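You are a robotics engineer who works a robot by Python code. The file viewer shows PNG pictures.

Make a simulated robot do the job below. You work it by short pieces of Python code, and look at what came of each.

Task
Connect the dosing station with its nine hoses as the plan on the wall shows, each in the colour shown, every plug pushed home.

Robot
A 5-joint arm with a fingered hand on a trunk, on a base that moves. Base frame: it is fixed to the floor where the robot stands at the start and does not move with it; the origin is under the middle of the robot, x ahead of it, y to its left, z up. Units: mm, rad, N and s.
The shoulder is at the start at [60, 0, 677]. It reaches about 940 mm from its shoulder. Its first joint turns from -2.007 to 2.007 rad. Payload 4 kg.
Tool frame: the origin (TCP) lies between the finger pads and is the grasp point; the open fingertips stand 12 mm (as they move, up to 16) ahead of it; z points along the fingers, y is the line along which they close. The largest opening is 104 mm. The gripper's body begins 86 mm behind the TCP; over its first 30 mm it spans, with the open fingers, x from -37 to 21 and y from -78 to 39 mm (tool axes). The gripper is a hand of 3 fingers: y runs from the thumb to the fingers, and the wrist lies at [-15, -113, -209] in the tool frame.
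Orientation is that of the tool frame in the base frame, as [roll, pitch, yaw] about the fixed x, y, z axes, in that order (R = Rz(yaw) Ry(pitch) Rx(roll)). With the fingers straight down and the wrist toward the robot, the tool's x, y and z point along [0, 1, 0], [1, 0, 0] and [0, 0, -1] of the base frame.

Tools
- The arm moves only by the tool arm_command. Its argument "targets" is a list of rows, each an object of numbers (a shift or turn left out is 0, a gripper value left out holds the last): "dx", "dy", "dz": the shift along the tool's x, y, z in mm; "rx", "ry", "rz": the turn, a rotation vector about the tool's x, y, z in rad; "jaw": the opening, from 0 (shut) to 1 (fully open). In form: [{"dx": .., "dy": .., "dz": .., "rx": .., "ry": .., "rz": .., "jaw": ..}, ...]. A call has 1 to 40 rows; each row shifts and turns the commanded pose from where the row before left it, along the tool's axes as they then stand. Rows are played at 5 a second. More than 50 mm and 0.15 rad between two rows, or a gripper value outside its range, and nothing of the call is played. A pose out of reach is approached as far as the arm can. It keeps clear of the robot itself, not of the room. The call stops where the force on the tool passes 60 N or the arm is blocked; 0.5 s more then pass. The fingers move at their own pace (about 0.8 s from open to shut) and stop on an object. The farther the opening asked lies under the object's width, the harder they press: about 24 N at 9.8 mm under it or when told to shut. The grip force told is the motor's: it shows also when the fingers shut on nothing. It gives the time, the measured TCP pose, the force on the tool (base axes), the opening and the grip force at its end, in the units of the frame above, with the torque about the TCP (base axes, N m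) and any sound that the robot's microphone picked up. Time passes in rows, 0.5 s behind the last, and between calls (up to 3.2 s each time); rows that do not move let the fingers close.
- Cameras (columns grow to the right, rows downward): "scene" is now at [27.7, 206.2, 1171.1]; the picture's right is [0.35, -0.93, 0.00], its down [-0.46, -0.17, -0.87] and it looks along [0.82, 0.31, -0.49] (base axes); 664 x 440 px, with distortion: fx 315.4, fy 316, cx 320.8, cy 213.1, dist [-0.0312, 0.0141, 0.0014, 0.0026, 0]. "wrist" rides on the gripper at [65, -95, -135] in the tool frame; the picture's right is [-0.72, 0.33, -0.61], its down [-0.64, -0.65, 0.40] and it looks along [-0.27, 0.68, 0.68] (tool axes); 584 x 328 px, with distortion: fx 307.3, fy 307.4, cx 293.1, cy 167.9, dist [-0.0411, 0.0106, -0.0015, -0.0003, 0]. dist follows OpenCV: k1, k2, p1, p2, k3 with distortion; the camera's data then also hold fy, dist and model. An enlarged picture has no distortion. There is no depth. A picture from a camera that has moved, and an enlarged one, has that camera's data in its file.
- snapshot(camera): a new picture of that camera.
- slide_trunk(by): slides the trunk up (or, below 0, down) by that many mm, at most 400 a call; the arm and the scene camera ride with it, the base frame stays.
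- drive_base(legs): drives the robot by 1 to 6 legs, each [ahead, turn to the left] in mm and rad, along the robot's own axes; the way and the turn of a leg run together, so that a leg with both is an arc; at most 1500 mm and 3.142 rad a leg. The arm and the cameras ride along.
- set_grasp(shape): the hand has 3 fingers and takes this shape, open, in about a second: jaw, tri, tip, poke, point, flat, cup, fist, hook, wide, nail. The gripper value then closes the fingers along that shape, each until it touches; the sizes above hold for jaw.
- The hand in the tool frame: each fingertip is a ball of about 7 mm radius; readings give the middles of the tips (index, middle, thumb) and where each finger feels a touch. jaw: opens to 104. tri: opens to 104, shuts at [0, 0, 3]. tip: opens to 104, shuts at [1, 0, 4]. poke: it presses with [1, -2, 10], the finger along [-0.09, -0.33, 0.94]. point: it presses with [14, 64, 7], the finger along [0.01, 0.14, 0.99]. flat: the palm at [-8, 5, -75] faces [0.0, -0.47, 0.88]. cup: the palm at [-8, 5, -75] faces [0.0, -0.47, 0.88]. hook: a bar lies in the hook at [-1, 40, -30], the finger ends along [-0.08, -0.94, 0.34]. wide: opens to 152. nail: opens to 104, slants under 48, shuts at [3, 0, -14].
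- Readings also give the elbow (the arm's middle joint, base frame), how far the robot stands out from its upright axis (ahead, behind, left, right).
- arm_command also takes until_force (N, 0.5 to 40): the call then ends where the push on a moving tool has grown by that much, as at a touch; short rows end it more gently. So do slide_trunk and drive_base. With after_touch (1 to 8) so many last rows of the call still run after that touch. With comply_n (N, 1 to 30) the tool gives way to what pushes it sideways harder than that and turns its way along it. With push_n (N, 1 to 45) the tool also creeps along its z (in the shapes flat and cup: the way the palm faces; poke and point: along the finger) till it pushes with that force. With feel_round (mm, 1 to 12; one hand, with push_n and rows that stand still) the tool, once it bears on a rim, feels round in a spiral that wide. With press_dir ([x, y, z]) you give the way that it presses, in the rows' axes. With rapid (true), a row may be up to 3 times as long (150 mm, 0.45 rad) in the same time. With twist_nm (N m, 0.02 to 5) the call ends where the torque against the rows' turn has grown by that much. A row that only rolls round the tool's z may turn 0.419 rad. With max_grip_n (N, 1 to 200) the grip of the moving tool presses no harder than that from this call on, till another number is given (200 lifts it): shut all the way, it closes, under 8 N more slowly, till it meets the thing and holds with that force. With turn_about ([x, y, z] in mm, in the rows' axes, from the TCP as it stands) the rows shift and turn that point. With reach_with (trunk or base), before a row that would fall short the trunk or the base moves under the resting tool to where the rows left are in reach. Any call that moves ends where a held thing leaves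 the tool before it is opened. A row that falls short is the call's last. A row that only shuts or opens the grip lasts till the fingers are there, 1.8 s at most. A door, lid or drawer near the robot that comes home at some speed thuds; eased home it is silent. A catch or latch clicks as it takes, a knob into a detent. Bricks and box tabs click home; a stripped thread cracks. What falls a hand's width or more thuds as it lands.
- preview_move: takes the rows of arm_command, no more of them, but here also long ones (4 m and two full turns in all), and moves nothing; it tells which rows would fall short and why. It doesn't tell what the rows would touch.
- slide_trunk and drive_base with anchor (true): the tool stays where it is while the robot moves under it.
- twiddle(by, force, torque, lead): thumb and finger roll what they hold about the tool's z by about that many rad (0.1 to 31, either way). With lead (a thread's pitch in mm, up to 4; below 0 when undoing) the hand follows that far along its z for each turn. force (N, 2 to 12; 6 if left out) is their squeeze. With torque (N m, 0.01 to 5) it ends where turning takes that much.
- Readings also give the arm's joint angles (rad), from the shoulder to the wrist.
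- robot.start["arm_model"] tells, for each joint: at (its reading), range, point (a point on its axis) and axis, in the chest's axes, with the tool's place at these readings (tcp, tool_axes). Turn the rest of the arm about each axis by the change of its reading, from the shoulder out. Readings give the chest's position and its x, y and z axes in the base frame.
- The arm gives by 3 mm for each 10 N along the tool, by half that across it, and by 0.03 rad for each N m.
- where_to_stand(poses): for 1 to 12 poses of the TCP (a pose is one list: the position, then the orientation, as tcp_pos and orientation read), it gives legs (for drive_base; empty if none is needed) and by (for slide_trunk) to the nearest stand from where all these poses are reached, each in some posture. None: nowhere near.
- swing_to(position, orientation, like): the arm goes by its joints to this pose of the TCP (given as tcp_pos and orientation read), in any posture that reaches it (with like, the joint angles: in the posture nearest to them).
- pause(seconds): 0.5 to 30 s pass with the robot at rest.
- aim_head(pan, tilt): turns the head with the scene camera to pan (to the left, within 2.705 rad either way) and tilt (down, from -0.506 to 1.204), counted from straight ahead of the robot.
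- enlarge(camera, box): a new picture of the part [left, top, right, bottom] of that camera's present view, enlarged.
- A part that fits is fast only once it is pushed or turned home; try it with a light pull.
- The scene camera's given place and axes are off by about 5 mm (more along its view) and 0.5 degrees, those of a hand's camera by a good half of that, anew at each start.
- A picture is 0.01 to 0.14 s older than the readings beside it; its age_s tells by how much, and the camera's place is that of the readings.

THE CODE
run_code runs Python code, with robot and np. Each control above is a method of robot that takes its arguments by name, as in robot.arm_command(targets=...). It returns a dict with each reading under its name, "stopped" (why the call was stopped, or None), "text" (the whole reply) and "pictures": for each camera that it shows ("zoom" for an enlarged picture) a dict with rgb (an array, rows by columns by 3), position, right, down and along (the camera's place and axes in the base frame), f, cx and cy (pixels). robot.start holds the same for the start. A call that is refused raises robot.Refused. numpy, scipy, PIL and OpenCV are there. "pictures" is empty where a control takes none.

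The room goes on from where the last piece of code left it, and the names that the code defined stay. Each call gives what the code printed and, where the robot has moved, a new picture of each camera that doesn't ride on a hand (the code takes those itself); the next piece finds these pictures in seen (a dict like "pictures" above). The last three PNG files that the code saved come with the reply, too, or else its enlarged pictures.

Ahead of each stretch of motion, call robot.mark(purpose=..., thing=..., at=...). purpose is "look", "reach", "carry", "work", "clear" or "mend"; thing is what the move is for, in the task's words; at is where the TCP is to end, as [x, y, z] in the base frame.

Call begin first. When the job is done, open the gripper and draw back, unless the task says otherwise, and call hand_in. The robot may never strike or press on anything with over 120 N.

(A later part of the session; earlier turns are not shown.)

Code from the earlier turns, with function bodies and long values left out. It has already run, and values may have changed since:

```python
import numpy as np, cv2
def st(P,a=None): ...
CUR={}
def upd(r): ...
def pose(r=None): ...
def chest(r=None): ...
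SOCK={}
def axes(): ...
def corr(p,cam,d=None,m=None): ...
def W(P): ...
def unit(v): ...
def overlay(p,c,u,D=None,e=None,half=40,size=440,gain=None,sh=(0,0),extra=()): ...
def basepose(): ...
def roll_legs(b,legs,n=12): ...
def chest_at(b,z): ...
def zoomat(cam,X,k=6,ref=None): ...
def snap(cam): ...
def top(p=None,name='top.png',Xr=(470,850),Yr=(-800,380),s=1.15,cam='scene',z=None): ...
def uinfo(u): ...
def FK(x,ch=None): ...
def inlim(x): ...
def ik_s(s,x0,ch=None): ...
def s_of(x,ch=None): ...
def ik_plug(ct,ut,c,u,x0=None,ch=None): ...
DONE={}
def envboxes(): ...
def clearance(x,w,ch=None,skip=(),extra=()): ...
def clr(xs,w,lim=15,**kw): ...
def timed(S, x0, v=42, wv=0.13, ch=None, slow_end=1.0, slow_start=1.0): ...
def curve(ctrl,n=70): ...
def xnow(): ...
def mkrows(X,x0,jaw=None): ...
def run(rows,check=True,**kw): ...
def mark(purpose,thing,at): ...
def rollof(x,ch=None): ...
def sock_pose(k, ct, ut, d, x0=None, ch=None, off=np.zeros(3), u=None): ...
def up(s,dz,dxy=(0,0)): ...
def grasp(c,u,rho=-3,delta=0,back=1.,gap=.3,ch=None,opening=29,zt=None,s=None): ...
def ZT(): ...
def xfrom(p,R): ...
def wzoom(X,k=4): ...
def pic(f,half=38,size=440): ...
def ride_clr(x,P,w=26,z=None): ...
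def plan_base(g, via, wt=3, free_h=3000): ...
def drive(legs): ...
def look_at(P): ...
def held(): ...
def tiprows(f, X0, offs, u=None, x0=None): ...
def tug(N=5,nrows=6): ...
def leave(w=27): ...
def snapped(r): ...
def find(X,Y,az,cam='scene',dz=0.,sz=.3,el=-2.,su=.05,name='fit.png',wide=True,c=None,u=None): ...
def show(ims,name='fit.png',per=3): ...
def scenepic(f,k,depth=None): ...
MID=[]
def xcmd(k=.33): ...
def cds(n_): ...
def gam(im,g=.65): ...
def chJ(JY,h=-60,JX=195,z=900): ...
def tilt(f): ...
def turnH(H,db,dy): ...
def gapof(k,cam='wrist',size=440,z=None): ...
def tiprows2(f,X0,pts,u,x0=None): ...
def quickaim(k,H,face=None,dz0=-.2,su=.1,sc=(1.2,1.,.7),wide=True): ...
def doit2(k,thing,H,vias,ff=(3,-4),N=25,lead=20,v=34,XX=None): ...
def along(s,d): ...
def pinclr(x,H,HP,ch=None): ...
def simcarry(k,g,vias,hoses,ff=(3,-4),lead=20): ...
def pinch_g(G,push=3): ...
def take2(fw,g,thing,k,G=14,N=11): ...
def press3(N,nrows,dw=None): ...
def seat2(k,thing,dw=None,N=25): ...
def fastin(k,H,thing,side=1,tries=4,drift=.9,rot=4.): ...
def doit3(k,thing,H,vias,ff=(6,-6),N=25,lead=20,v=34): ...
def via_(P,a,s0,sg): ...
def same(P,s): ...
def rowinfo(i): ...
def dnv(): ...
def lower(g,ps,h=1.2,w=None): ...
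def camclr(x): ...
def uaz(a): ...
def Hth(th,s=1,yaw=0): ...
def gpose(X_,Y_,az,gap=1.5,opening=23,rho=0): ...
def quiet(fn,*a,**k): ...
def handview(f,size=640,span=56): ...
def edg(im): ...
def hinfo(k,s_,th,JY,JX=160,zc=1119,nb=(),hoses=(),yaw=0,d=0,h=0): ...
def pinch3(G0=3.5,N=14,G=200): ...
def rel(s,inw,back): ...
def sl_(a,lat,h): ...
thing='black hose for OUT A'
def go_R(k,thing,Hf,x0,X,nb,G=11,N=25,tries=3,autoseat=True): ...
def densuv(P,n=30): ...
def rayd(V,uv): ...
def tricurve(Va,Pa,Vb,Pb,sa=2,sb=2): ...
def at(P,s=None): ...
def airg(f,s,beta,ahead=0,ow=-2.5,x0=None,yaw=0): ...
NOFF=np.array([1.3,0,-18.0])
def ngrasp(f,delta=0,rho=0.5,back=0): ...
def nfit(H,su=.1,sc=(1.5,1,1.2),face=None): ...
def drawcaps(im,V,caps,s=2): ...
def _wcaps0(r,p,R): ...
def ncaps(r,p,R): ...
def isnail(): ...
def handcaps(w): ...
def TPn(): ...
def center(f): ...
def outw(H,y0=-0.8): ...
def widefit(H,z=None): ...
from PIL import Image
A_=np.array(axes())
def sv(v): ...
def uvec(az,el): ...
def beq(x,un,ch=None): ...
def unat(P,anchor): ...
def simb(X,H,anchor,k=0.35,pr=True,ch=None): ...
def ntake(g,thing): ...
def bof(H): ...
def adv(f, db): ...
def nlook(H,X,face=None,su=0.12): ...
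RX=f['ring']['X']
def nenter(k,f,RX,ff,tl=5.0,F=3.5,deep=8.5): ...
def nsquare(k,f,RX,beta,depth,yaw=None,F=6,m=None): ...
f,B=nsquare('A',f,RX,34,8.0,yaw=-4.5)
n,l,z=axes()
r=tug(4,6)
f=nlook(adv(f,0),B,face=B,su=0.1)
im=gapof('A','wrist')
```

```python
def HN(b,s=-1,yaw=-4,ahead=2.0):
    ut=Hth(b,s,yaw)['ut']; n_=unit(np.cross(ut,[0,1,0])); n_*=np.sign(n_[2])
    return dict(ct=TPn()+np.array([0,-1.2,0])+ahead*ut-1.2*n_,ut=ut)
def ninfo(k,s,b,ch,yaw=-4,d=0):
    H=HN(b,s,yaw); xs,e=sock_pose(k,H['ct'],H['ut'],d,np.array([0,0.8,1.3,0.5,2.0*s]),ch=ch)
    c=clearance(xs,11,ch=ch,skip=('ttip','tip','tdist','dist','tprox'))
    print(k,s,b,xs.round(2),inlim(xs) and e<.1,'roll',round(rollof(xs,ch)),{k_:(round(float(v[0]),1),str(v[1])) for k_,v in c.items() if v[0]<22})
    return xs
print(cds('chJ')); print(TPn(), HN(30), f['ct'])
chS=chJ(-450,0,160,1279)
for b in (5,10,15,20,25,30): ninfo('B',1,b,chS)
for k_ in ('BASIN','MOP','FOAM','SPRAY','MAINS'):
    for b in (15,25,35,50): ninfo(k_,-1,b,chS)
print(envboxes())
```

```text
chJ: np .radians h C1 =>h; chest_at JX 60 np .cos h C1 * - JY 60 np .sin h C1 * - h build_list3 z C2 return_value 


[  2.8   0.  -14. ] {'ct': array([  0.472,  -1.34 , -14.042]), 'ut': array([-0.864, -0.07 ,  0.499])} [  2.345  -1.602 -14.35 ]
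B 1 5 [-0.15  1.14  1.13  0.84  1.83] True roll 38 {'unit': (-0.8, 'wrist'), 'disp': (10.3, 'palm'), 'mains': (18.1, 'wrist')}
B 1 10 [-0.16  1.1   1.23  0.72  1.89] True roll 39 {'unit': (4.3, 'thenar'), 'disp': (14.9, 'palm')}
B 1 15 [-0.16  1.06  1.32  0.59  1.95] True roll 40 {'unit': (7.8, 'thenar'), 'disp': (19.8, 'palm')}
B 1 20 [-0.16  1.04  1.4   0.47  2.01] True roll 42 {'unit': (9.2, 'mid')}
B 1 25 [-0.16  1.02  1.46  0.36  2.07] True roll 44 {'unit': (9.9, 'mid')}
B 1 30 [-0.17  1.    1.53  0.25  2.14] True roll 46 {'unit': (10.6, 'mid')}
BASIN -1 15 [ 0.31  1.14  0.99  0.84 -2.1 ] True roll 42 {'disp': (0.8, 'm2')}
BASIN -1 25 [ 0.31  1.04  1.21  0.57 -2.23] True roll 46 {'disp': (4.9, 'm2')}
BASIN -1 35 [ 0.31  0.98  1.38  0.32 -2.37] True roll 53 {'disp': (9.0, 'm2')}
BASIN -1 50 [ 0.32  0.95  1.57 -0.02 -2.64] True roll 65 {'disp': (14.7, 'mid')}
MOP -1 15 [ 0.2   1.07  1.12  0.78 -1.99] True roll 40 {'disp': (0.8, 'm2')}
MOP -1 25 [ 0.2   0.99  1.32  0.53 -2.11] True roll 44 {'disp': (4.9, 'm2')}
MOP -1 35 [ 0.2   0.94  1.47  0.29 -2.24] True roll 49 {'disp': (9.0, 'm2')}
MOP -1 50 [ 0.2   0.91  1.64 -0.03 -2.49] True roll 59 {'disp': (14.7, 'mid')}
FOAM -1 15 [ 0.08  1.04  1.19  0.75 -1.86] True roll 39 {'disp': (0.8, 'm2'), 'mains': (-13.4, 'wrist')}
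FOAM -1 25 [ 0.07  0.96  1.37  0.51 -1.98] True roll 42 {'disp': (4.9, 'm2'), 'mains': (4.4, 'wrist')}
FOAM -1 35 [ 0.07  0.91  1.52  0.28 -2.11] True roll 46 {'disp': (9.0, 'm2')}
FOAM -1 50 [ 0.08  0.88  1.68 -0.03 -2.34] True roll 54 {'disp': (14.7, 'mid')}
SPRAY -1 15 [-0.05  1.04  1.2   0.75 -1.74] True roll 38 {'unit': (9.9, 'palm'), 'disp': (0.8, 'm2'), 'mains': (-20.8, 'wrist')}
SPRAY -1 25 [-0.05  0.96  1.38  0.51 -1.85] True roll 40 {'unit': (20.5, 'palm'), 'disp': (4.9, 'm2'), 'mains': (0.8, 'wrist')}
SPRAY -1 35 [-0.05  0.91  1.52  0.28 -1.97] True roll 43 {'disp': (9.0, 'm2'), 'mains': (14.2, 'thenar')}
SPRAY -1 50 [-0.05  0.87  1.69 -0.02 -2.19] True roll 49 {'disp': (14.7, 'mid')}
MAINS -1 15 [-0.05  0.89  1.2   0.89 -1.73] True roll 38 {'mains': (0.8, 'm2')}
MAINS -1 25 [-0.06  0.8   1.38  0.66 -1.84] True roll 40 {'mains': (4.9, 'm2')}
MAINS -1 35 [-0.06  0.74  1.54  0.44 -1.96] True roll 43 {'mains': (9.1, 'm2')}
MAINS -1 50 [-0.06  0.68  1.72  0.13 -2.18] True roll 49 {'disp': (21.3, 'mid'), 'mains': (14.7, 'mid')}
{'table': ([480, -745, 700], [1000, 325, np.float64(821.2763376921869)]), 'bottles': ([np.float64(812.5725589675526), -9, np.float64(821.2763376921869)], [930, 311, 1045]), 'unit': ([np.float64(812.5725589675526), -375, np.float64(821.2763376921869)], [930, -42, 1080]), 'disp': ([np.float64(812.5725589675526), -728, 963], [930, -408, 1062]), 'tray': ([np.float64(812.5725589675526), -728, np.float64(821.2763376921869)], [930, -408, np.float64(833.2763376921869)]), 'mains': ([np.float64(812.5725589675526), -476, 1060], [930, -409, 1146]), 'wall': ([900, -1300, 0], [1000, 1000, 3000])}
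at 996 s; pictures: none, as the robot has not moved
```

```python
print(cds('plan_base')); print(cds('roll_legs')); print(cds('ride_clr')); print(cds('drive')); print(cds('basepose')); print(cds('biarc')); print(cds('chest_at')); print(basepose())
```

```text
plan_base: make_cell make_cell make_cell basepose C0 =>b; np .array g None 2 binary_slice C1 b None 2 binary_slice - =>d; d np .cos via C1 np .sin via C1 build_list2 @ =>dist; b free_h g build_tuple3 <code object res at 0x55ef35b99400, file "<string>", line 5> make_functio set_function =>res; least_squares res 0 via b 2 [] - dist 0 0 g 2 [] via - build_list6 np .tile 100 0.3 build_list2 3 C2 ('x_scale',) C3 =>s; s .x .reshape -1 2 C2 =>legs; 0 legs 0 2 build_list2 0 build_tuple2 =>; 0 legs (1, 1) =>; roll_legs b legs 8 C3 =>P; print 'legs' legs .round 2 C1 .tolist C0 'end' P -1 None 2 build_slice2 build_tuple2 [] .round C0 np .degrees P (-1, 2) [] C1 .round C0 'X' P None None build_slice2 0 build_tuple2 [] .min C0 .round C0 P None None build_slice2 0 build_tuple2 [] .max C0 .round C0 C8 legs, P build_tuple2 return_value 


roll_legs: np .array b float C2 =>b; b .copy C0 build_list1 =>out; legs get_iter for_iter unpack_seque =>d, t; range n C1 get_iter for_iter =>i; b 2 [] t, n / 2 / + =>h; d n / np .sinc t, n / 2 / np .pi / C1 * =>k; b, k np .cos h C1 * k np .sin h C1 * t, n / build_list3 + =>b; out .append b .copy C0 C1 jump_backwar end_for jump_backwar end_for np .array out C1 return_value 


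ride_clr: z copy pop_jump_if_ chest C0 0 [] 2 [] =>z; build_map0 =>best; P get_iter for_iter =>b; clearance x, w chest_at b, z C2 ('ch',) C3 .items C0 get_iter for_iter unpack_seque =>k; unpack_seque =>d, n; d, best .get k (60,) C2 0 [] bool(<) pop_jump_if_ jump_backwar round float d C1 C1 str n C1 build_tuple2 best, k =>; jump_backwar end_for jump_backwar end_for best return_value 


drive: upd robot .drive_base legs get_iter a t swap build_list0 swap get_iter for_iter unpack_seque =>a, t; abs a C1 1 bool(>) pop_jump_if_ abs t C1 0.01 bool(>) pop_jump_if_ jump_backwar float a C1 float t C1 build_list2 list_append jump_backwar end_for swap =>t; =>a; ('legs',) C1 C1 =>r; brief C0 basepose C0 =>b; print 'base' b None 2 binary_slice .round C0 np .degrees b 2 [] C1 .round 1 C1 'J1' b None 2 binary_slice 60 np .array np .cos b 2 [] C1 np .sin b 2 [] C1 build_list2 C1 * + .round C0 C5 r return_value swap swap =>t; =>a; reraise 


basepose: chest C0 unpack_seque =>c, Rc; st c C1 =>s; np .array s 0 [] s 1 [] np .arctan2 Rc (1, 0) [] Rc (0, 0) [] C2 ang - build_list3 C1 return_value 


biarc: make_cell make_cell b g build_tuple2 <code object res at 0x7f5c9191e5b0, file "<string>", line 12> make_functio set_function =>res; least_squares res np .array x0 float C2 .ravel C0 np .tile 100 0.3 build_list2 len x0 C1 C2 ('x_scale',) C3 =>s; s .x .reshape -1 2 C2 return_value 


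chest_at: W b 0 [] b 1 [] z build_list3 C1 Rot .from_euler 'z' b 2 [] ang + C2 .as_matrix C0 build_tuple2 return_value 


[ 103.385 -209.206    0.39 ]
at 996 s; pictures: none, as the robot has not moved
```

```python
hS=np.radians(-35); gS=[160-60*np.cos(hS),-400-60*np.sin(hS),hS]
legs,PB=plan_base(gS,np.radians(-88))
chS=chest_at(gS,chest()[0][2])
fL=dict(c=W([513,-214,829.7]),u=uvec(88,0))
def ngr(f,ch,delta=0,rho=0.5,back=3.0,s=None):
    g0=grasp(f['c'],f['u'],delta=delta,gap=0,opening=26,back=back,rho=rho,ch=ch,s=s)
    for i in range(2):
        d=FK(g0['x'],ch)[1]@NOFF
        g0=grasp(f['c']-d,f['u'],delta=delta,gap=0,opening=26,back=back,rho=rho,zt=ZT()-d[2],ch=ch,s=s)
    g0['ct']=g0['ct']+NOFF; return g0
gL=ngr(fL,chS); print(gL['x'].round(2),gL['beta'],gL['ok'],s_of(gL['x'],chS).round(2),outw(gL))
sr=up(s_of(gL['x'],chS),170); sr[3]=2.6; xr=ik_s(sr,gL['x'],chS); print(xr.round(2),inlim(xr),st(FK(xr)[0]))
x0,s0,s1=leave()
sR=s_of(xr)
ctrl=[s0,s1,np.r_[W([700,-290,1060]),2.65,-1.7],np.r_[W([600,-60,1060]),2.65,-0.6],np.r_[W([420,170,1030]),2.6,0.3],sR]
X=timed(curve(ctrl,90),x0,v=45,wv=0.14); print(len(X),all(inlim(x) for x in X),clr(X,27,15),ride_clr(xr,PB,27))
print([st(FK(x)[0]).round(0).tolist() for x in X[:8]])
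```

```text
legs [[0.0, -2.29], [128.89, 0.0], [0.0, 1.29]] end [  62. -331.] -35.0 X 62.0 103.0
[-1.02  1.24  2.22 -1.06  0.57] 21.1 True [519.71 196.66 816.06   2.4    0.57] out -0.71 ahead 1.72 beta 21.1 yaw -0.0
[-1.02  0.57  2.45 -0.41  0.57] True [192.348 211.692 986.061]
25 True {'unit': (1.7, 'tprox', 0), 'plug A': (5.0, 'ttip', 0)} {}
[[806.0, -261.0, 962.0], [795.0, -254.0, 978.0], [772.0, -255.0, 1002.0], [744.0, -266.0, 1025.0], [719.0, -268.0, 1041.0], [697.0, -253.0, 1051.0], [677.0, -227.0, 1057.0], [658.0, -192.0, 1060.0]]
at 996 s; pictures: none, as the robot has not moved
```

```python
mark('clear',thing,sR[:3])
r=run(mkrows(X,x0,27),False)
b=basepose(); d=np.array(gS[:2])-b[:2]; a=np.arctan2(d[1],d[0])
legs=[[0,a-b[2]],[np.linalg.norm(d),0],[0,hS-a]]
PB=roll_legs(b,legs,8); print(np.round(legs,2),ride_clr(xnow(),PB,27))
thing='black hose for OUT B'; k='B'
mark('reach',thing,sr[:3])
drive(legs)
upd(robot.aim_head(**look_at(W([650,-470,850]))))
ps=snap('scene'); top(Xr=(450,850),Yr=(-780,100),s=1.45,p=ps)
```

```text
t 1001.8 stop None tcp [-8.3, 283.3, 988.8] st [188.2 211.9 988.8] ori [-2.962, -0.285, -3.045] F [-1.1, -1.3, -0.9] M [0.01, -0.01, -0.03] w 26.7 gf 0.1 q [-1.028  0.553  2.45  -0.401  0.572] chest [219.4, -79.6, 1278.5]
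[[  0.    -1.92]
 [157.31   0.  ]
 [  0.     0.92]] {}
t 1010.3 stop None tcp [519.5, 190.2, 988.3] st [ 508.6 -217.7  988.3] ori [-2.962, -0.282, 2.224] F [1.1, -0.1, 0.0] M [0.02, 0.0, 0.01] w 26.7 gf 0.0 q [-1.028  0.555  2.45  -0.403  0.571] chest [330.3, -195.9, 1277.7]
base [ 106. -369.] -35.8 J1 [ 155. -404.]
at 1012 s; pictures: scene, top.png
```

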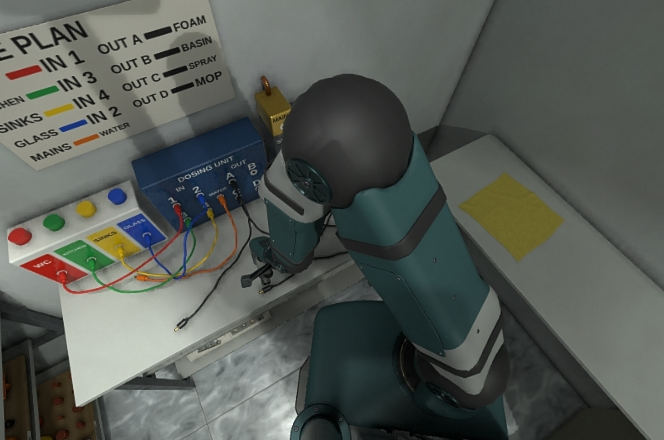

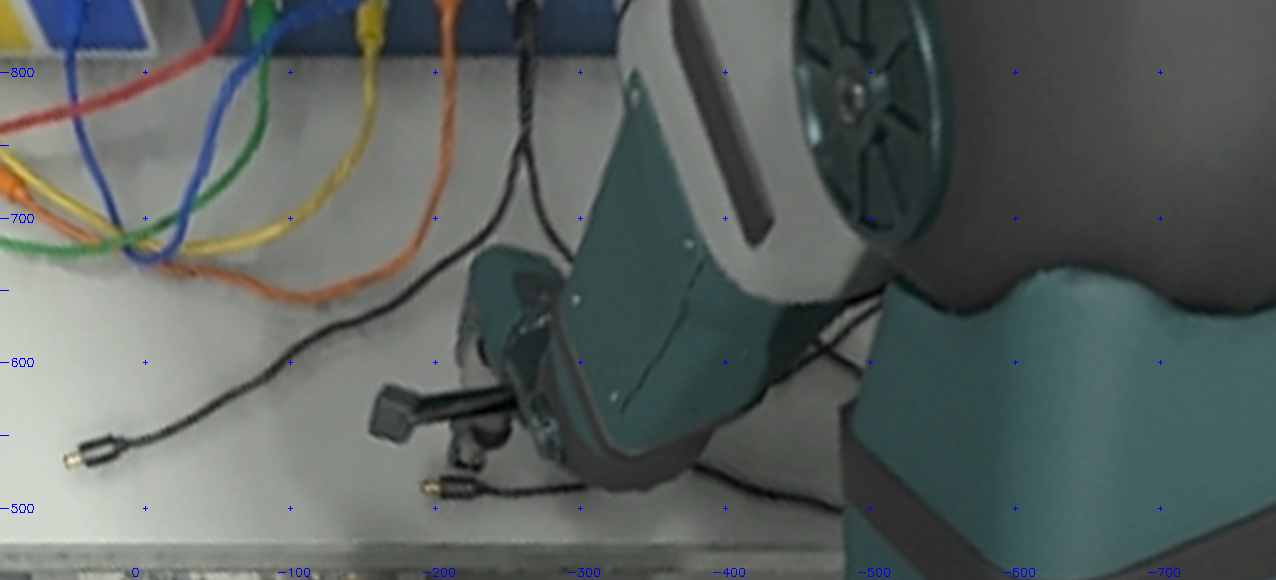

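```python
f1=find(514,-216,89,'scene',name=None); f=find(514,-216,89,'wrist',name=None)
g=ngr(f,chest(),back=3.5); print(g['x'].round(2),g['beta'],g['ok'],outw(g),clr([g['x']],27,20))
show([pic(f1),pic(f)])
pw=snap('wrist'); Image.fromarray(pw['rgb']).resize((1168,656),Image.LANCZOS).save('c.png')
```

```text
plug [ 514.  -215.   829.7] az 86.1 el -4.4 [138] 1.0 shift [-0.  1.  0.]
plug [ 513.3 -215.4  829.7] az 87.5 el -0.6 [146] 0.99 shift [-0.7  0.6  0. ]
[-1.03  1.24  2.21 -1.05  0.58] 22.2 True out -0.68 ahead 2.20 beta 22.2 yaw -0.0 {'table': (-0.1, 'tdist', 0)}
at 1012 s; pictures: fit.png, c.png
```

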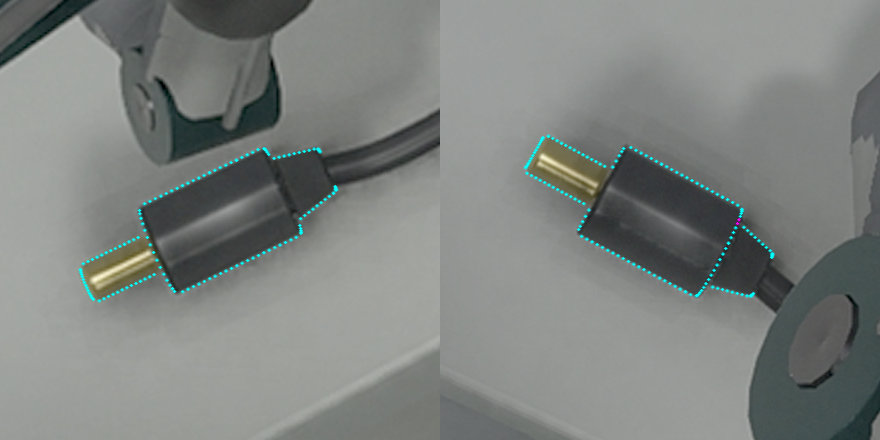

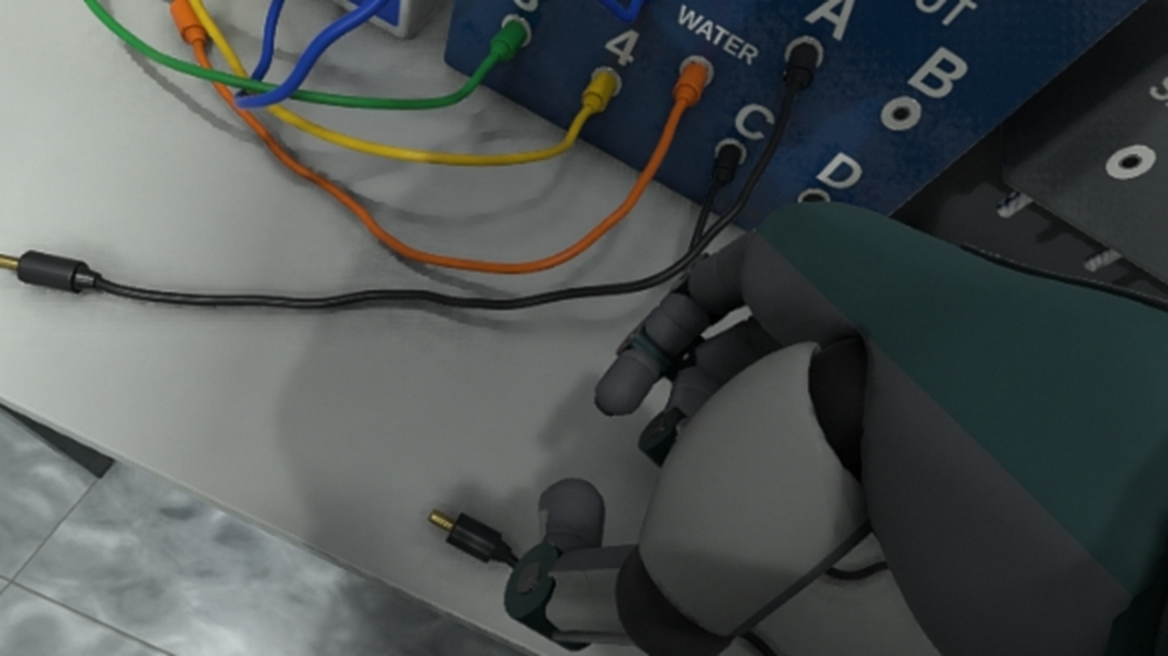

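```python
def beq(x,un,ch=None,s=-1):
    t=FK(x,ch)[1].T@un; return round(float(np.degrees(np.arctan2(t[2],s*t[0])))),round(float(np.hypot(t[0],t[2])),2)
def simb(X,H,anchor,k=0.3,pr=True,ch=None,un=None):
    s=np.sign(H['ut'][0]); b=bof(H); o=[]
    for i,x in enumerate(list(X)+[X[-1]]*3):
        p_,R_=FK(x,ch); P=st(p_+R_@H['ct']); be,m=beq(x,unat(P,anchor) if un is None else un(P),ch,s)
        b+=0.2*k*m*np.degrees(np.sin(np.radians(be-b))); o.append((round(P[2]),be,m,round(b)))
    if pr: print(o[::2])
    return b
x0=xnow(); s0=s_of(x0); sg=s_of(g['x'])
X=timed(curve([s0,up(sg,60),up(sg,18)],40),x0,v=36,wv=0.12)
mark('reach',thing,sg[:3]); run(mkrows(X,x0,27),False)
S=st(f['c']); f=find(S[0],S[1],87.5,'wrist',name=None)
g=ngr(f,chest(),back=3.5); sg=s_of(g['x'])
Hs=HN(22,1); xs,e=sock_pose('B',Hs['ct'],Hs['ut'],17.5,np.array([0,.8,1.3,.5,2.])); print(s_of(xs).round(2),st(s_of(xs)[:3]))
midB=[(522,-215,850,2.32,0.8),(580,-250,905,2.2,1.25),(690,-305,958,2.35,1.85),(762,-324,960,2.65,2.03)]
ctrl=[sg]+[np.r_[W(m[:3]),m[3],m[4]] for m in midB]
X=timed(curve(ctrl,90),g['x'],v=26,wv=0.11); print(len(X),all(inlim(x) for x in X),clr(X[2:],11,15)); simb(X,g,(520,-500))
show([pic(f)])
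```

```text
t 1014.1 stop None tcp [520.7, 196.4, 833.5] st [ 513.7 -214.1  833.5] ori [3.129, -0.374, 2.29] F [-0.1, -0.5, -0.2] M [0.04, 0.0, 0.0] w 26.7 gf 0.2 q [-1.031  1.183  2.253 -1.038  0.572] chest [330.0, -195.8, 1277.7]
plug [ 514.1 -216.1  829.7] az 86.0 el -2.5 [118] 0.94 shift [ 0.8 -0.7  0. ]
[790.27 303.87 953.43   2.88   1.96] [ 783.608 -320.661  953.435]
21 True {}
[(832, 22, 0.99, 25), (850, 18, 0.99, 25), (875, 16, 0.97, 24), (896, 18, 0.94, 23), (915, 20, 0.92, 23), (932, 24, 0.89, 23), (947, 28, 0.86, 23), (959, 29, 0.82, 24), (966, 27, 0.76, 24), (969, 24, 0.7, 24), (969, 23, 0.68, 24), (969, 23, 0.68, 24)]
at 1014 s; pictures: scene, fit.png
```

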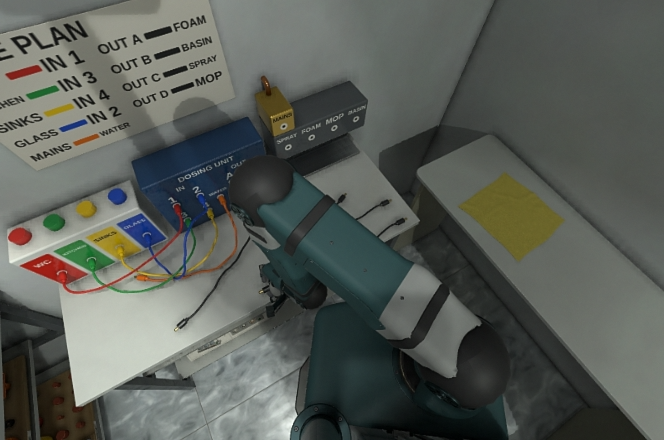

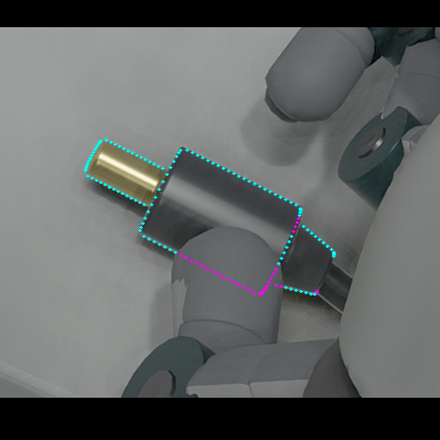

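```python
Nn=ntake(g,thing); show([pic(Nn)])
```

```text
t 1015.8 stop None tcp [521.2, 196.0, 814.0] st [ 513.8 -214.7  814. ] ori [3.135, -0.401, 2.258] F [-0.2, -0.7, -0.2] M [-0.02, 0.03, -0.01] w 26.7 gf 0.0 q [-1.03   1.251  2.208 -1.066  0.609] chest [330.0, -195.8, 1277.7]
  > touch: [-, [-10.9, 2.4, -24.9], -]
t 1017.6 stop None tcp [521.7, 196.6, 813.0] st [ 514.6 -214.6  813. ] ori [3.135, -0.401, 2.258] F [-0.3, -0.6, 1.3] M [-0.02, -0.02, -0.01] w 13.0 gf 5.7 q [-1.028  1.255  2.204 -1.066  0.609] chest [329.9, -196.0, 1277.7]
  > mean force: [0.72, -0.51, 1.79]
  > touch: [[3.6, 8.0, -15.3], -, [2.5, -10.6, -12.8]]
in hand [  5.55   0.5  -13.29] beta 21.6 yaw -1.6 az 87.2 el 1.2 inl [91] 0.78
out -2.18 ahead 2.96 beta 21.6 yaw -1.6 0.7777777777777778 [ 514.7 -215.   827.9] az 87.2 el 1.2
at 1018 s; pictures: scene, fit.png
```

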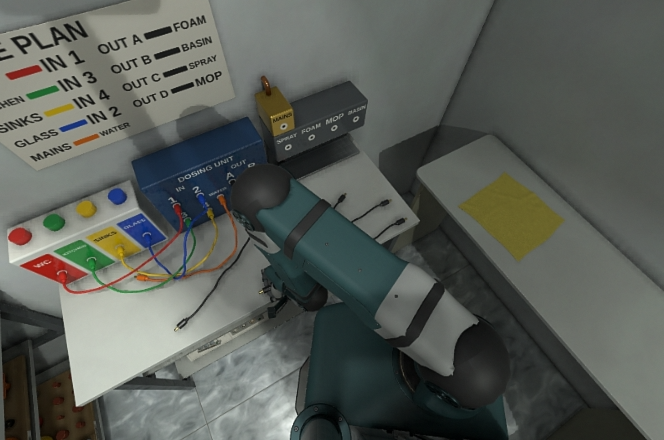

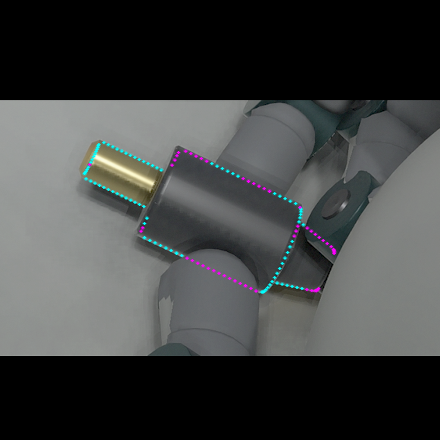

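```python
x0=xcmd(); sg=s_of(x0)
midB=[(522,-216,850,2.34,0.8),(580,-250,905,2.28,1.25),(690,-305,958,2.45,1.8),(764,-322,956,2.8,1.98)]
ctrl=[sg]+[np.r_[W(m[:3]),m[3],m[4]] for m in midB]
X=timed(curve(ctrl,90),x0,v=26,wv=0.11); assert all(inlim(x) for x in X)
mark('carry',thing,ctrl[-1][:3])
r=run(mkrows(X,x0),False,max_grip_n=24)
Nn=widefit(HN(20,1,-3,4.0)); print(outw(Nn),uinfo(Nn['u']))
show([pic(Nn)])
pw=snap('wrist'); Image.fromarray(pw['rgb']).resize((1168,656),Image.LANCZOS).save('c.png')
```

```text
t 1022.2 stop None tcp [777.4, 288.3, 956.5] st [ 763.6 -323.2  956.5] ori [-2.355, -0.313, 0.414] F [0.4, -0.1, 0.0] M [0.03, -0.02, -0.04] w 9.1 gf 23.8 q [-0.714  0.922  1.679  0.199  1.979] chest [330.1, -195.8, 1277.7]
  > touch: [[2.9, 7.2, -13.9], -, [2.9, -8.6, -15.2]]
   wide [  6.5  -0.9 -14.7] out -1.84 ahead 3.20 beta 20.8 yaw -3.3 0.94
out -1.84 ahead 3.20 beta 20.8 yaw -3.3 az -2.6 el 4.9
at 1023 s; pictures: scene, fit.png, c.png
```

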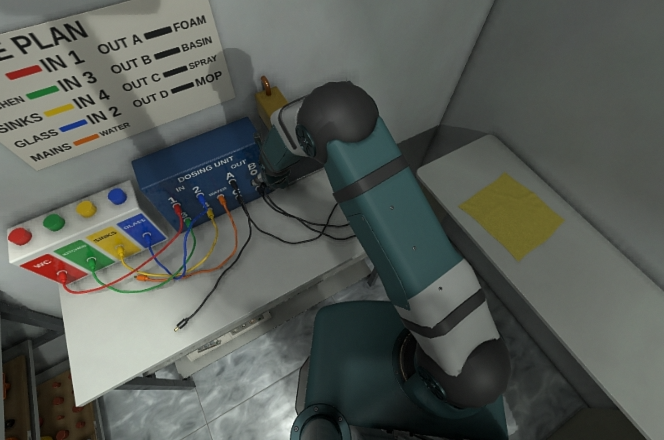

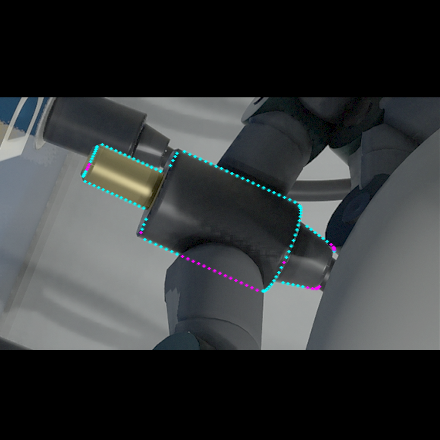

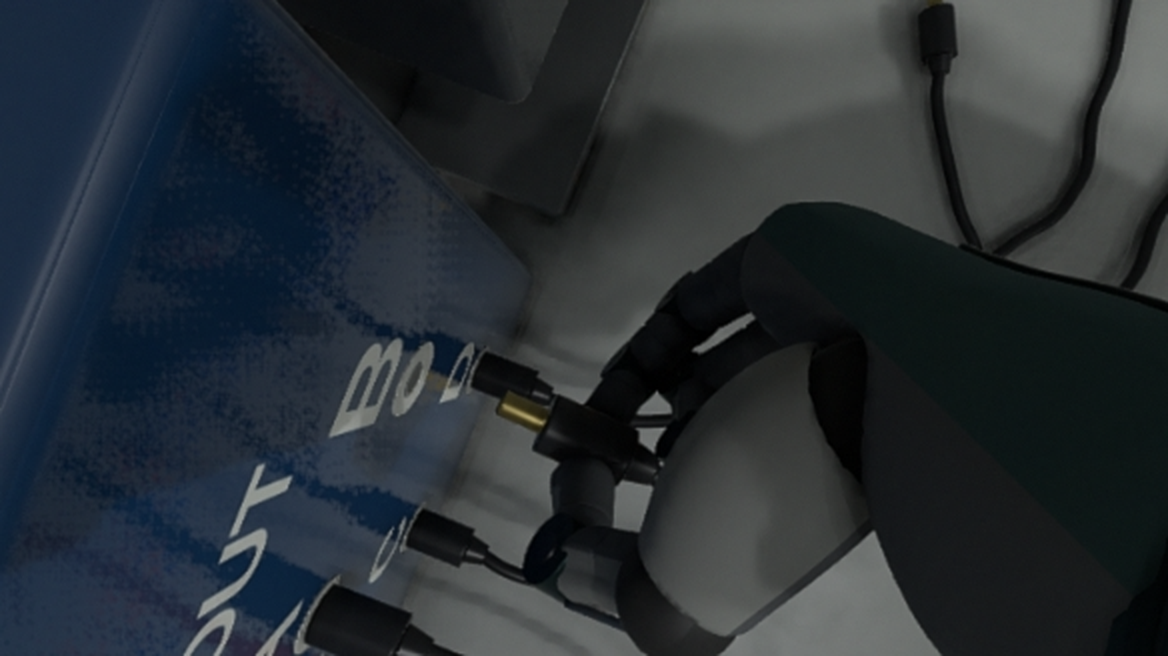

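```python
MID[:]=[]
f=quickaim('B',Nn); print(outw(f), unit(st(f['ring']['X'])-st(f['cam'].C)).round(2))
print(cds('scenepic'))
im=scenepic(f,'B')
show([pic(f),im])
```

```text
aim t 1022.2 [  6.7  -1.1 -14.9] b 20 y -4 az -2.9 el 6.5 fit 0.85 ring [ 0.4 -0.6 -0.3] 69 err [-24.8  -4.5   7.4]
out -1.74 ahead 3.37 beta 19.5 yaw -4.2 [ 0.26  0.15 -0.95]
scenepic: axes C0 0 [] =>n; corr zoomat 'scene' f 'c' [] 6 C3 'scene' C2 =>pc; depth pop_jump_if_ f 'err' [] 0 [] jump_forward depth =>depth; overlay pc SOCK k [] n 25.2 depth - * - n 40 440 0.55 ('half', 'size', 'gain') C6 return_value
at 1023 s; pictures: fit.png
```

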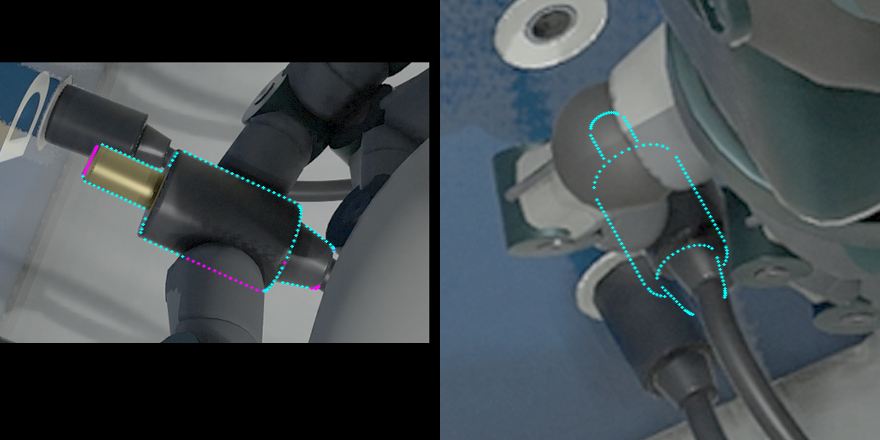

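```python
RX=f['ring']['X']; n,l,z=axes()
Hp=adv(f,-1.5); u=unit(0.6*n+0.4*Hp['u'])
mark('carry',thing,SOCK['B']-30*n)
run(tiprows(Hp,RX,(-16,-8,-4.0),u=u),False)
f=quickaim('B',Hp); print(outw(f)); RX2=f['ring']['X']
f2=nlook(f,RX2)
show([pic(f),pic(f2)])
```

```text
t 1023.7 stop None tcp [788.1, 304.9, 949.7] st [ 782.7 -318.4  949.7] ori [-2.4, -0.241, 0.464] F [-0.2, -0.2, -0.2] M [-0.01, 0.0, 0.03] w 9.0 gf 24.3 q [-0.717  0.993  1.506  0.382  1.941] chest [330.1, -195.8, 1277.7]
  > touch: [[3.9, 8.6, -14.0], -, [2.7, -9.6, -14.9]]
   aim t 1023.7 [  7.   -1.1 -14.9] b 18 y -5 az -0.9 el 3.6 fit 0.93 ring [-1.3 -0.9 -0.3] 85 err [-3.2  1.3 -1.5]
out -1.75 ahead 3.61 beta 17.8 yaw -5.2
   t 1023.7 out -1.75 ahead 3.59 beta 18.1 yaw -4.8 az -1.0 el 3.2 fit 0.91 err [-3.2  1.5 -1.7]
at 1024 s; pictures: scene, fit.png
```

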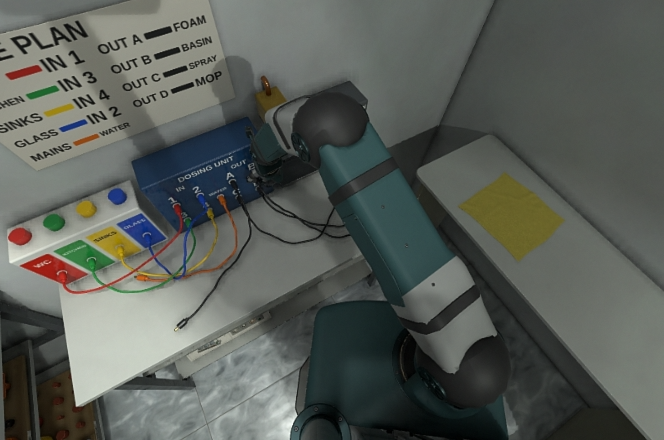

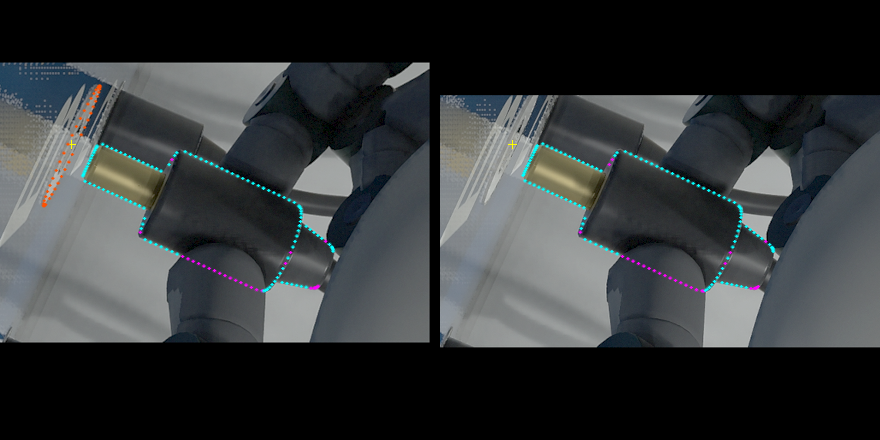

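```python
RX=RX2
f=nlook(f2,RX)
r=nenter('B',f,RX,-0.6,tl=3.0)
f=nlook(f,RX,face=RX,su=0.1)
show([pic(q) for q in MID[-2:]])
```

```text
t 1023.7 out -1.75 ahead 3.59 beta 18.2 yaw -4.8 az -1.0 el 3.2 fit 0.91 err [-3.2  1.5 -1.8]
t 1026.3 stop stopped in row 8: the force on the tool changed by as much as was asked; the commanded pose now lies on the row's line, as far along as the tool got tcp [795.2, 309.6, 950.7] st [ 791.1 -319.9  950.7] ori [-2.406, -0.231, 0.472] F [-0.6, 1.7, 1.0] M [0.01, -0.09, 0.08] w 8.7 gf 24.1 q [-0.712  1.007  1.463  0.422  1.934] chest [329.8, -195.7, 1277.7]
  > touch: [[3.8, 7.4, -14.2], -, [2.7, -9.4, -15.1]]
   t 1026.3 out -1.55 ahead 3.68 beta 18.1 yaw -6.1 az 0.1 el 3.6 fit 0.95 err [7.3 0.6 1. ]
at 1026 s; pictures: scene, fit.png
```

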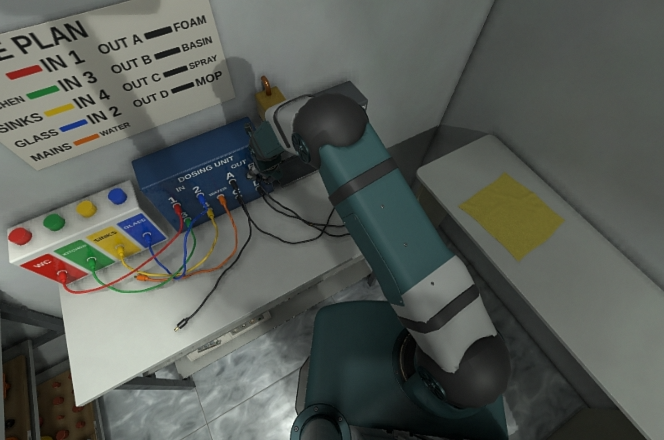

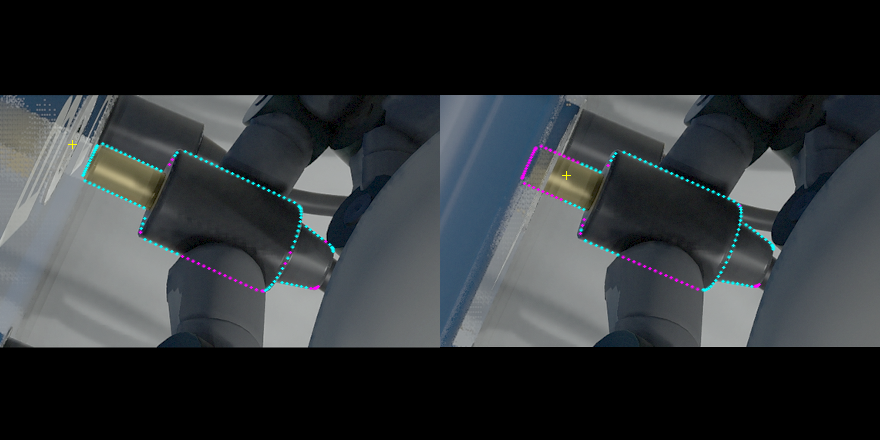

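```python
def nseat(k,thing,dw=None,N=24):
    n,l,z=axes(); mark('work',thing,SOCK[k]-12*n)
    ok=snapped(press3(N,7,dw=dw))
    if not ok and held(): ok=snapped(press3(N+3,5))
    if not ok: print('NO SNAP'); return False
    tug(4,6)
    mark('clear',thing,pose()[0]); run([dict(jaw=0.25)],False); DONE[k]=thing
    return True
ok=nseat('B',thing,dw=0.7*z)
im=gapof('B','wrist'); show([im])
```

```text
t 1028.3 stop None tcp [803.7, 315.0, 952.3] st [ 801.  -321.8  952.3] ori [-2.408, -0.225, 0.465] F [-16.6, -11.4, 0.6] M [0.11, -0.16, -0.24] w 9.2 gf 23.4 q [-0.709  1.04   1.395  0.469  1.936] chest [326.8, -196.9, 1278.2]
  > mean force: [-13.33, -9.26, 1.5]
  > touch: [[2.4, 7.4, -14.3], -, [-1.0, -7.8, -16.2]]
   tips [3.0, 10.7, -13.6] [-1.7, -13.4, -15.9] mid [-9.3, -2.4, -59.0]
t 1029.5 stop None tcp [804.3, 316.1, 952.7] st [ 802.2 -321.4  952.7] ori [-2.408, -0.225, 0.465] F [-20.8, -14.4, 3.7] M [0.14, -0.17, -0.27] w 9.4 gf 24.1 q [-0.709  1.047  1.379  0.476  1.936] chest [325.7, -197.8, 1279.3]
  > mean force: [-18.69, -13.52, 2.66]
  > touch: [[2.7, 7.8, -13.9], -, [-3.0, -8.1, -15.5]]
   tips [3.0, 10.7, -13.6] [-3.0, -13.2, -16.2] mid [-9.3, -2.4, -59.0]
NO SNAP
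B gap to SOCK -1.0 to ring -1.0 [17] 0.31 ring [0. 0. 0.] 0 62
at 1029 s; pictures: scene, fit.png
```

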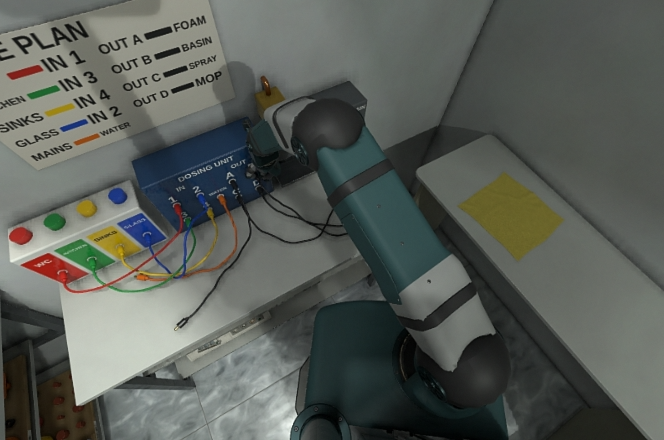

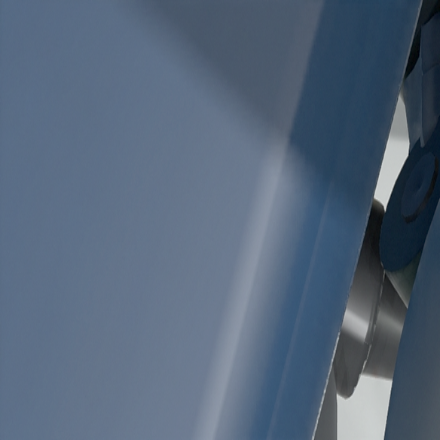

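```python
print(CUR['text'])
zs=zoomat('scene',SOCK['B']-12*n,6); pc=corr(zs,'scene')
a=gam(zs['rgb'],0.6); a=a if isinstance(a,Image.Image) else Image.fromarray(a); a.resize((a.size[0]*2,a.size[1]*2),Image.LANCZOS).save('a.png')
zw=wzoom(SOCK['B']-25*n,4)
a=gam(zw['rgb'],0.6); a=a if isinstance(a,Image.Image) else Image.fromarray(a); a.resize((a.size[0]*2,a.size[1]*2),Image.LANCZOS).save('b.png')
show([overlay(pc,SOCK['B']-12*n,n,half=40,size=600,gain=0.55),overlay(corr(zw,'wrist'),RX-12*n,n,half=40,size=600,gain=0.55)],per=2)
```

```text
t: 1029.5
tcp_pos: [804.3, 316.1, 952.7]
orientation: [-2.408, -0.225, 0.465]
force: [-20.8, -14.4, 3.7]
mean force: [-18.69, -13.52, 2.66]
wrist_torque: [0.14, -0.17, -0.27]
width: 9.4
gripper_force: 24.1
shape: nail
fingertips: [[3.0, 10.7, -13.6], [-9.3, -2.4, -59.0], [-3.0, -13.2, -16.2]]
touch: [[2.7, 7.8, -13.9], -, [-3.0, -8.1, -15.5]]
joint angles: [-0.709, 1.047, 0.0, 1.379, 0.0, 0.476, 1.936]
elbow: [595.6, 45.8, 1413.8]
joints allow a turn about the tool's z of: [0.0, 0.0]
trunk travel left (down, up): [-791.0, 199.0]
robot x, y, heading: [330.3, -196.1, 0.128]
stands out: [582.0, 286.0, 467.0, 326.0]
chest position: [325.7, -197.8, 1279.3]
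chest axes: [[0.9916, 0.1292, 0.0026], [-0.1292, 0.9916, 0.0013], [-0.0024, -0.0016, 1.0]]
head pan, tilt: [0.11, 1.059]
at 1029 s; pictures: a.png, b.png, fit.png
```

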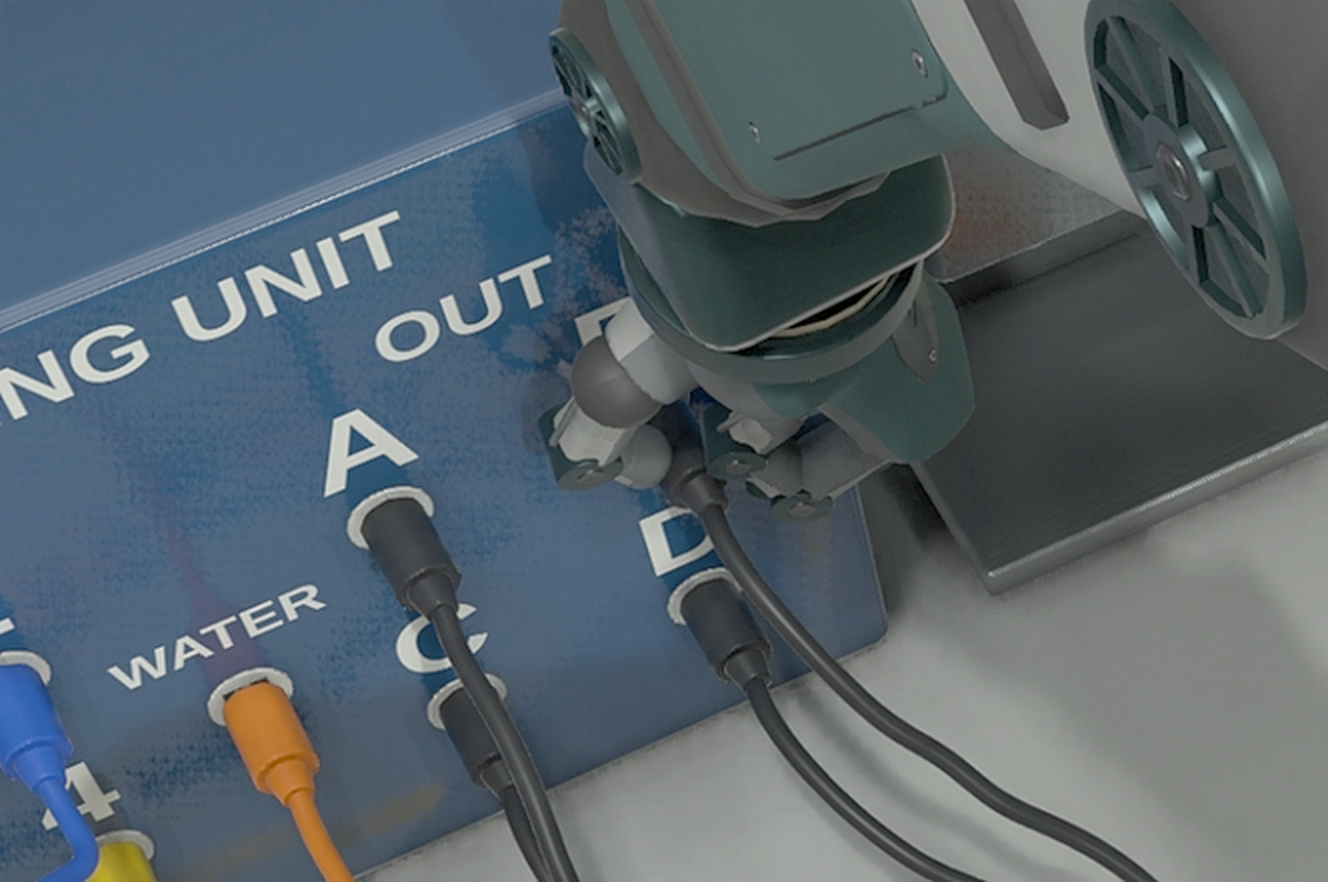

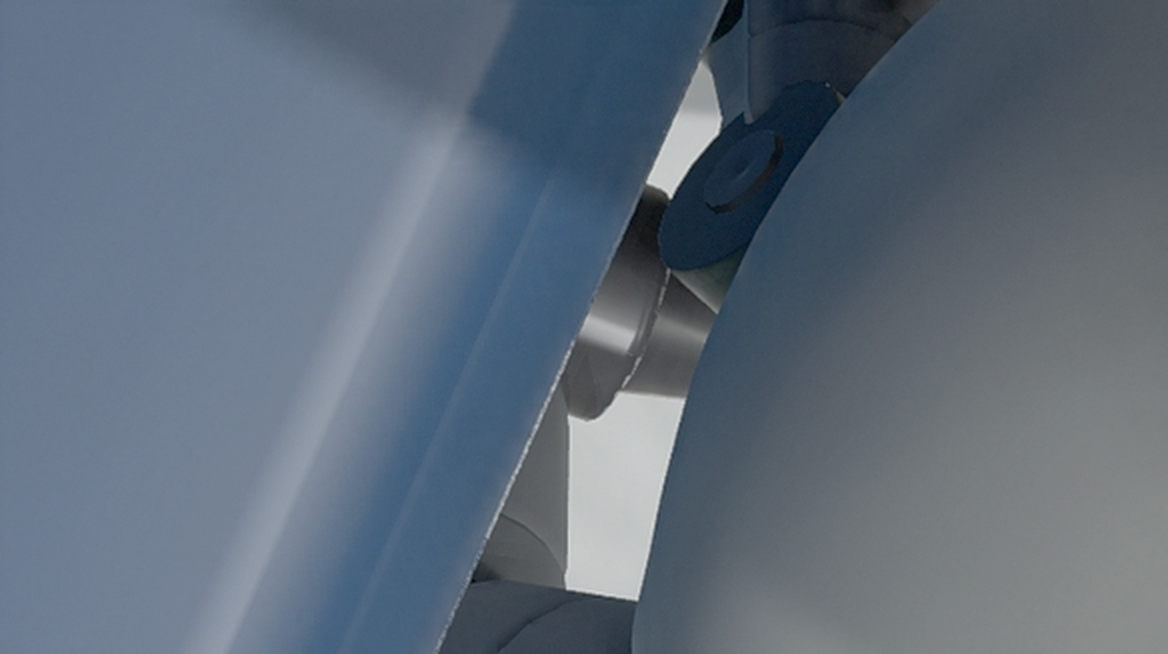

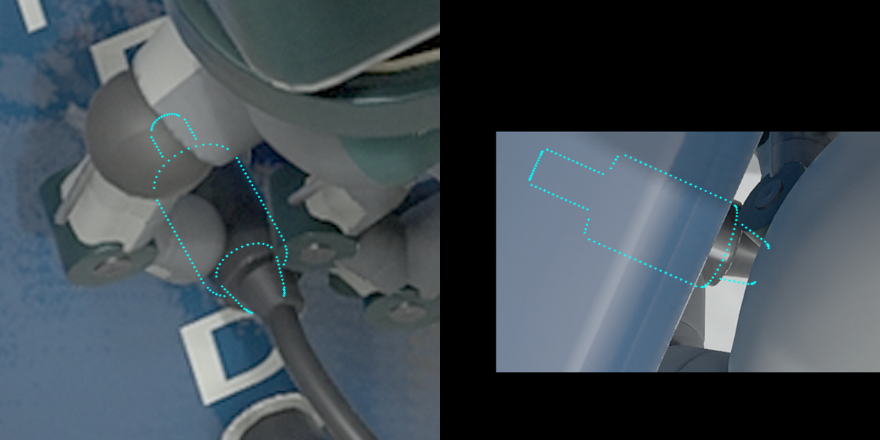

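```python
p,R=pose()
r=press3(28,6,dw=-2.2*unit(R[:,1]-n*(R[:,1]@n)))
print(snapped(r), (A_@np.array(r['force'])).round(1))
```

```text
t 1031.0 stop None tcp [807.5, 319.2, 953.0] st [ 806.7 -321.3  953. ] ori [-2.41, -0.224, 0.462] F [-19.6, -17.2, 1.5] M [0.16, -0.15, -0.31] w 9.5 gf 23.8 q [-0.709  1.056  1.354  0.494  1.939] chest [326.1, -197.9, 1279.3]
  > mean force: [-17.56, -15.92, 0.42]
  > touch: [[4.0, 7.7, -14.3], -, [-2.6, -8.1, -16.0]]
  > heard: snap
   tips [3.3, 12.0, -12.5] [-3.3, -12.3, -17.4] mid [-9.3, -2.4, -59.0]
True [-26.1   0.9   1.5]
at 1031 s; pictures: scene
```

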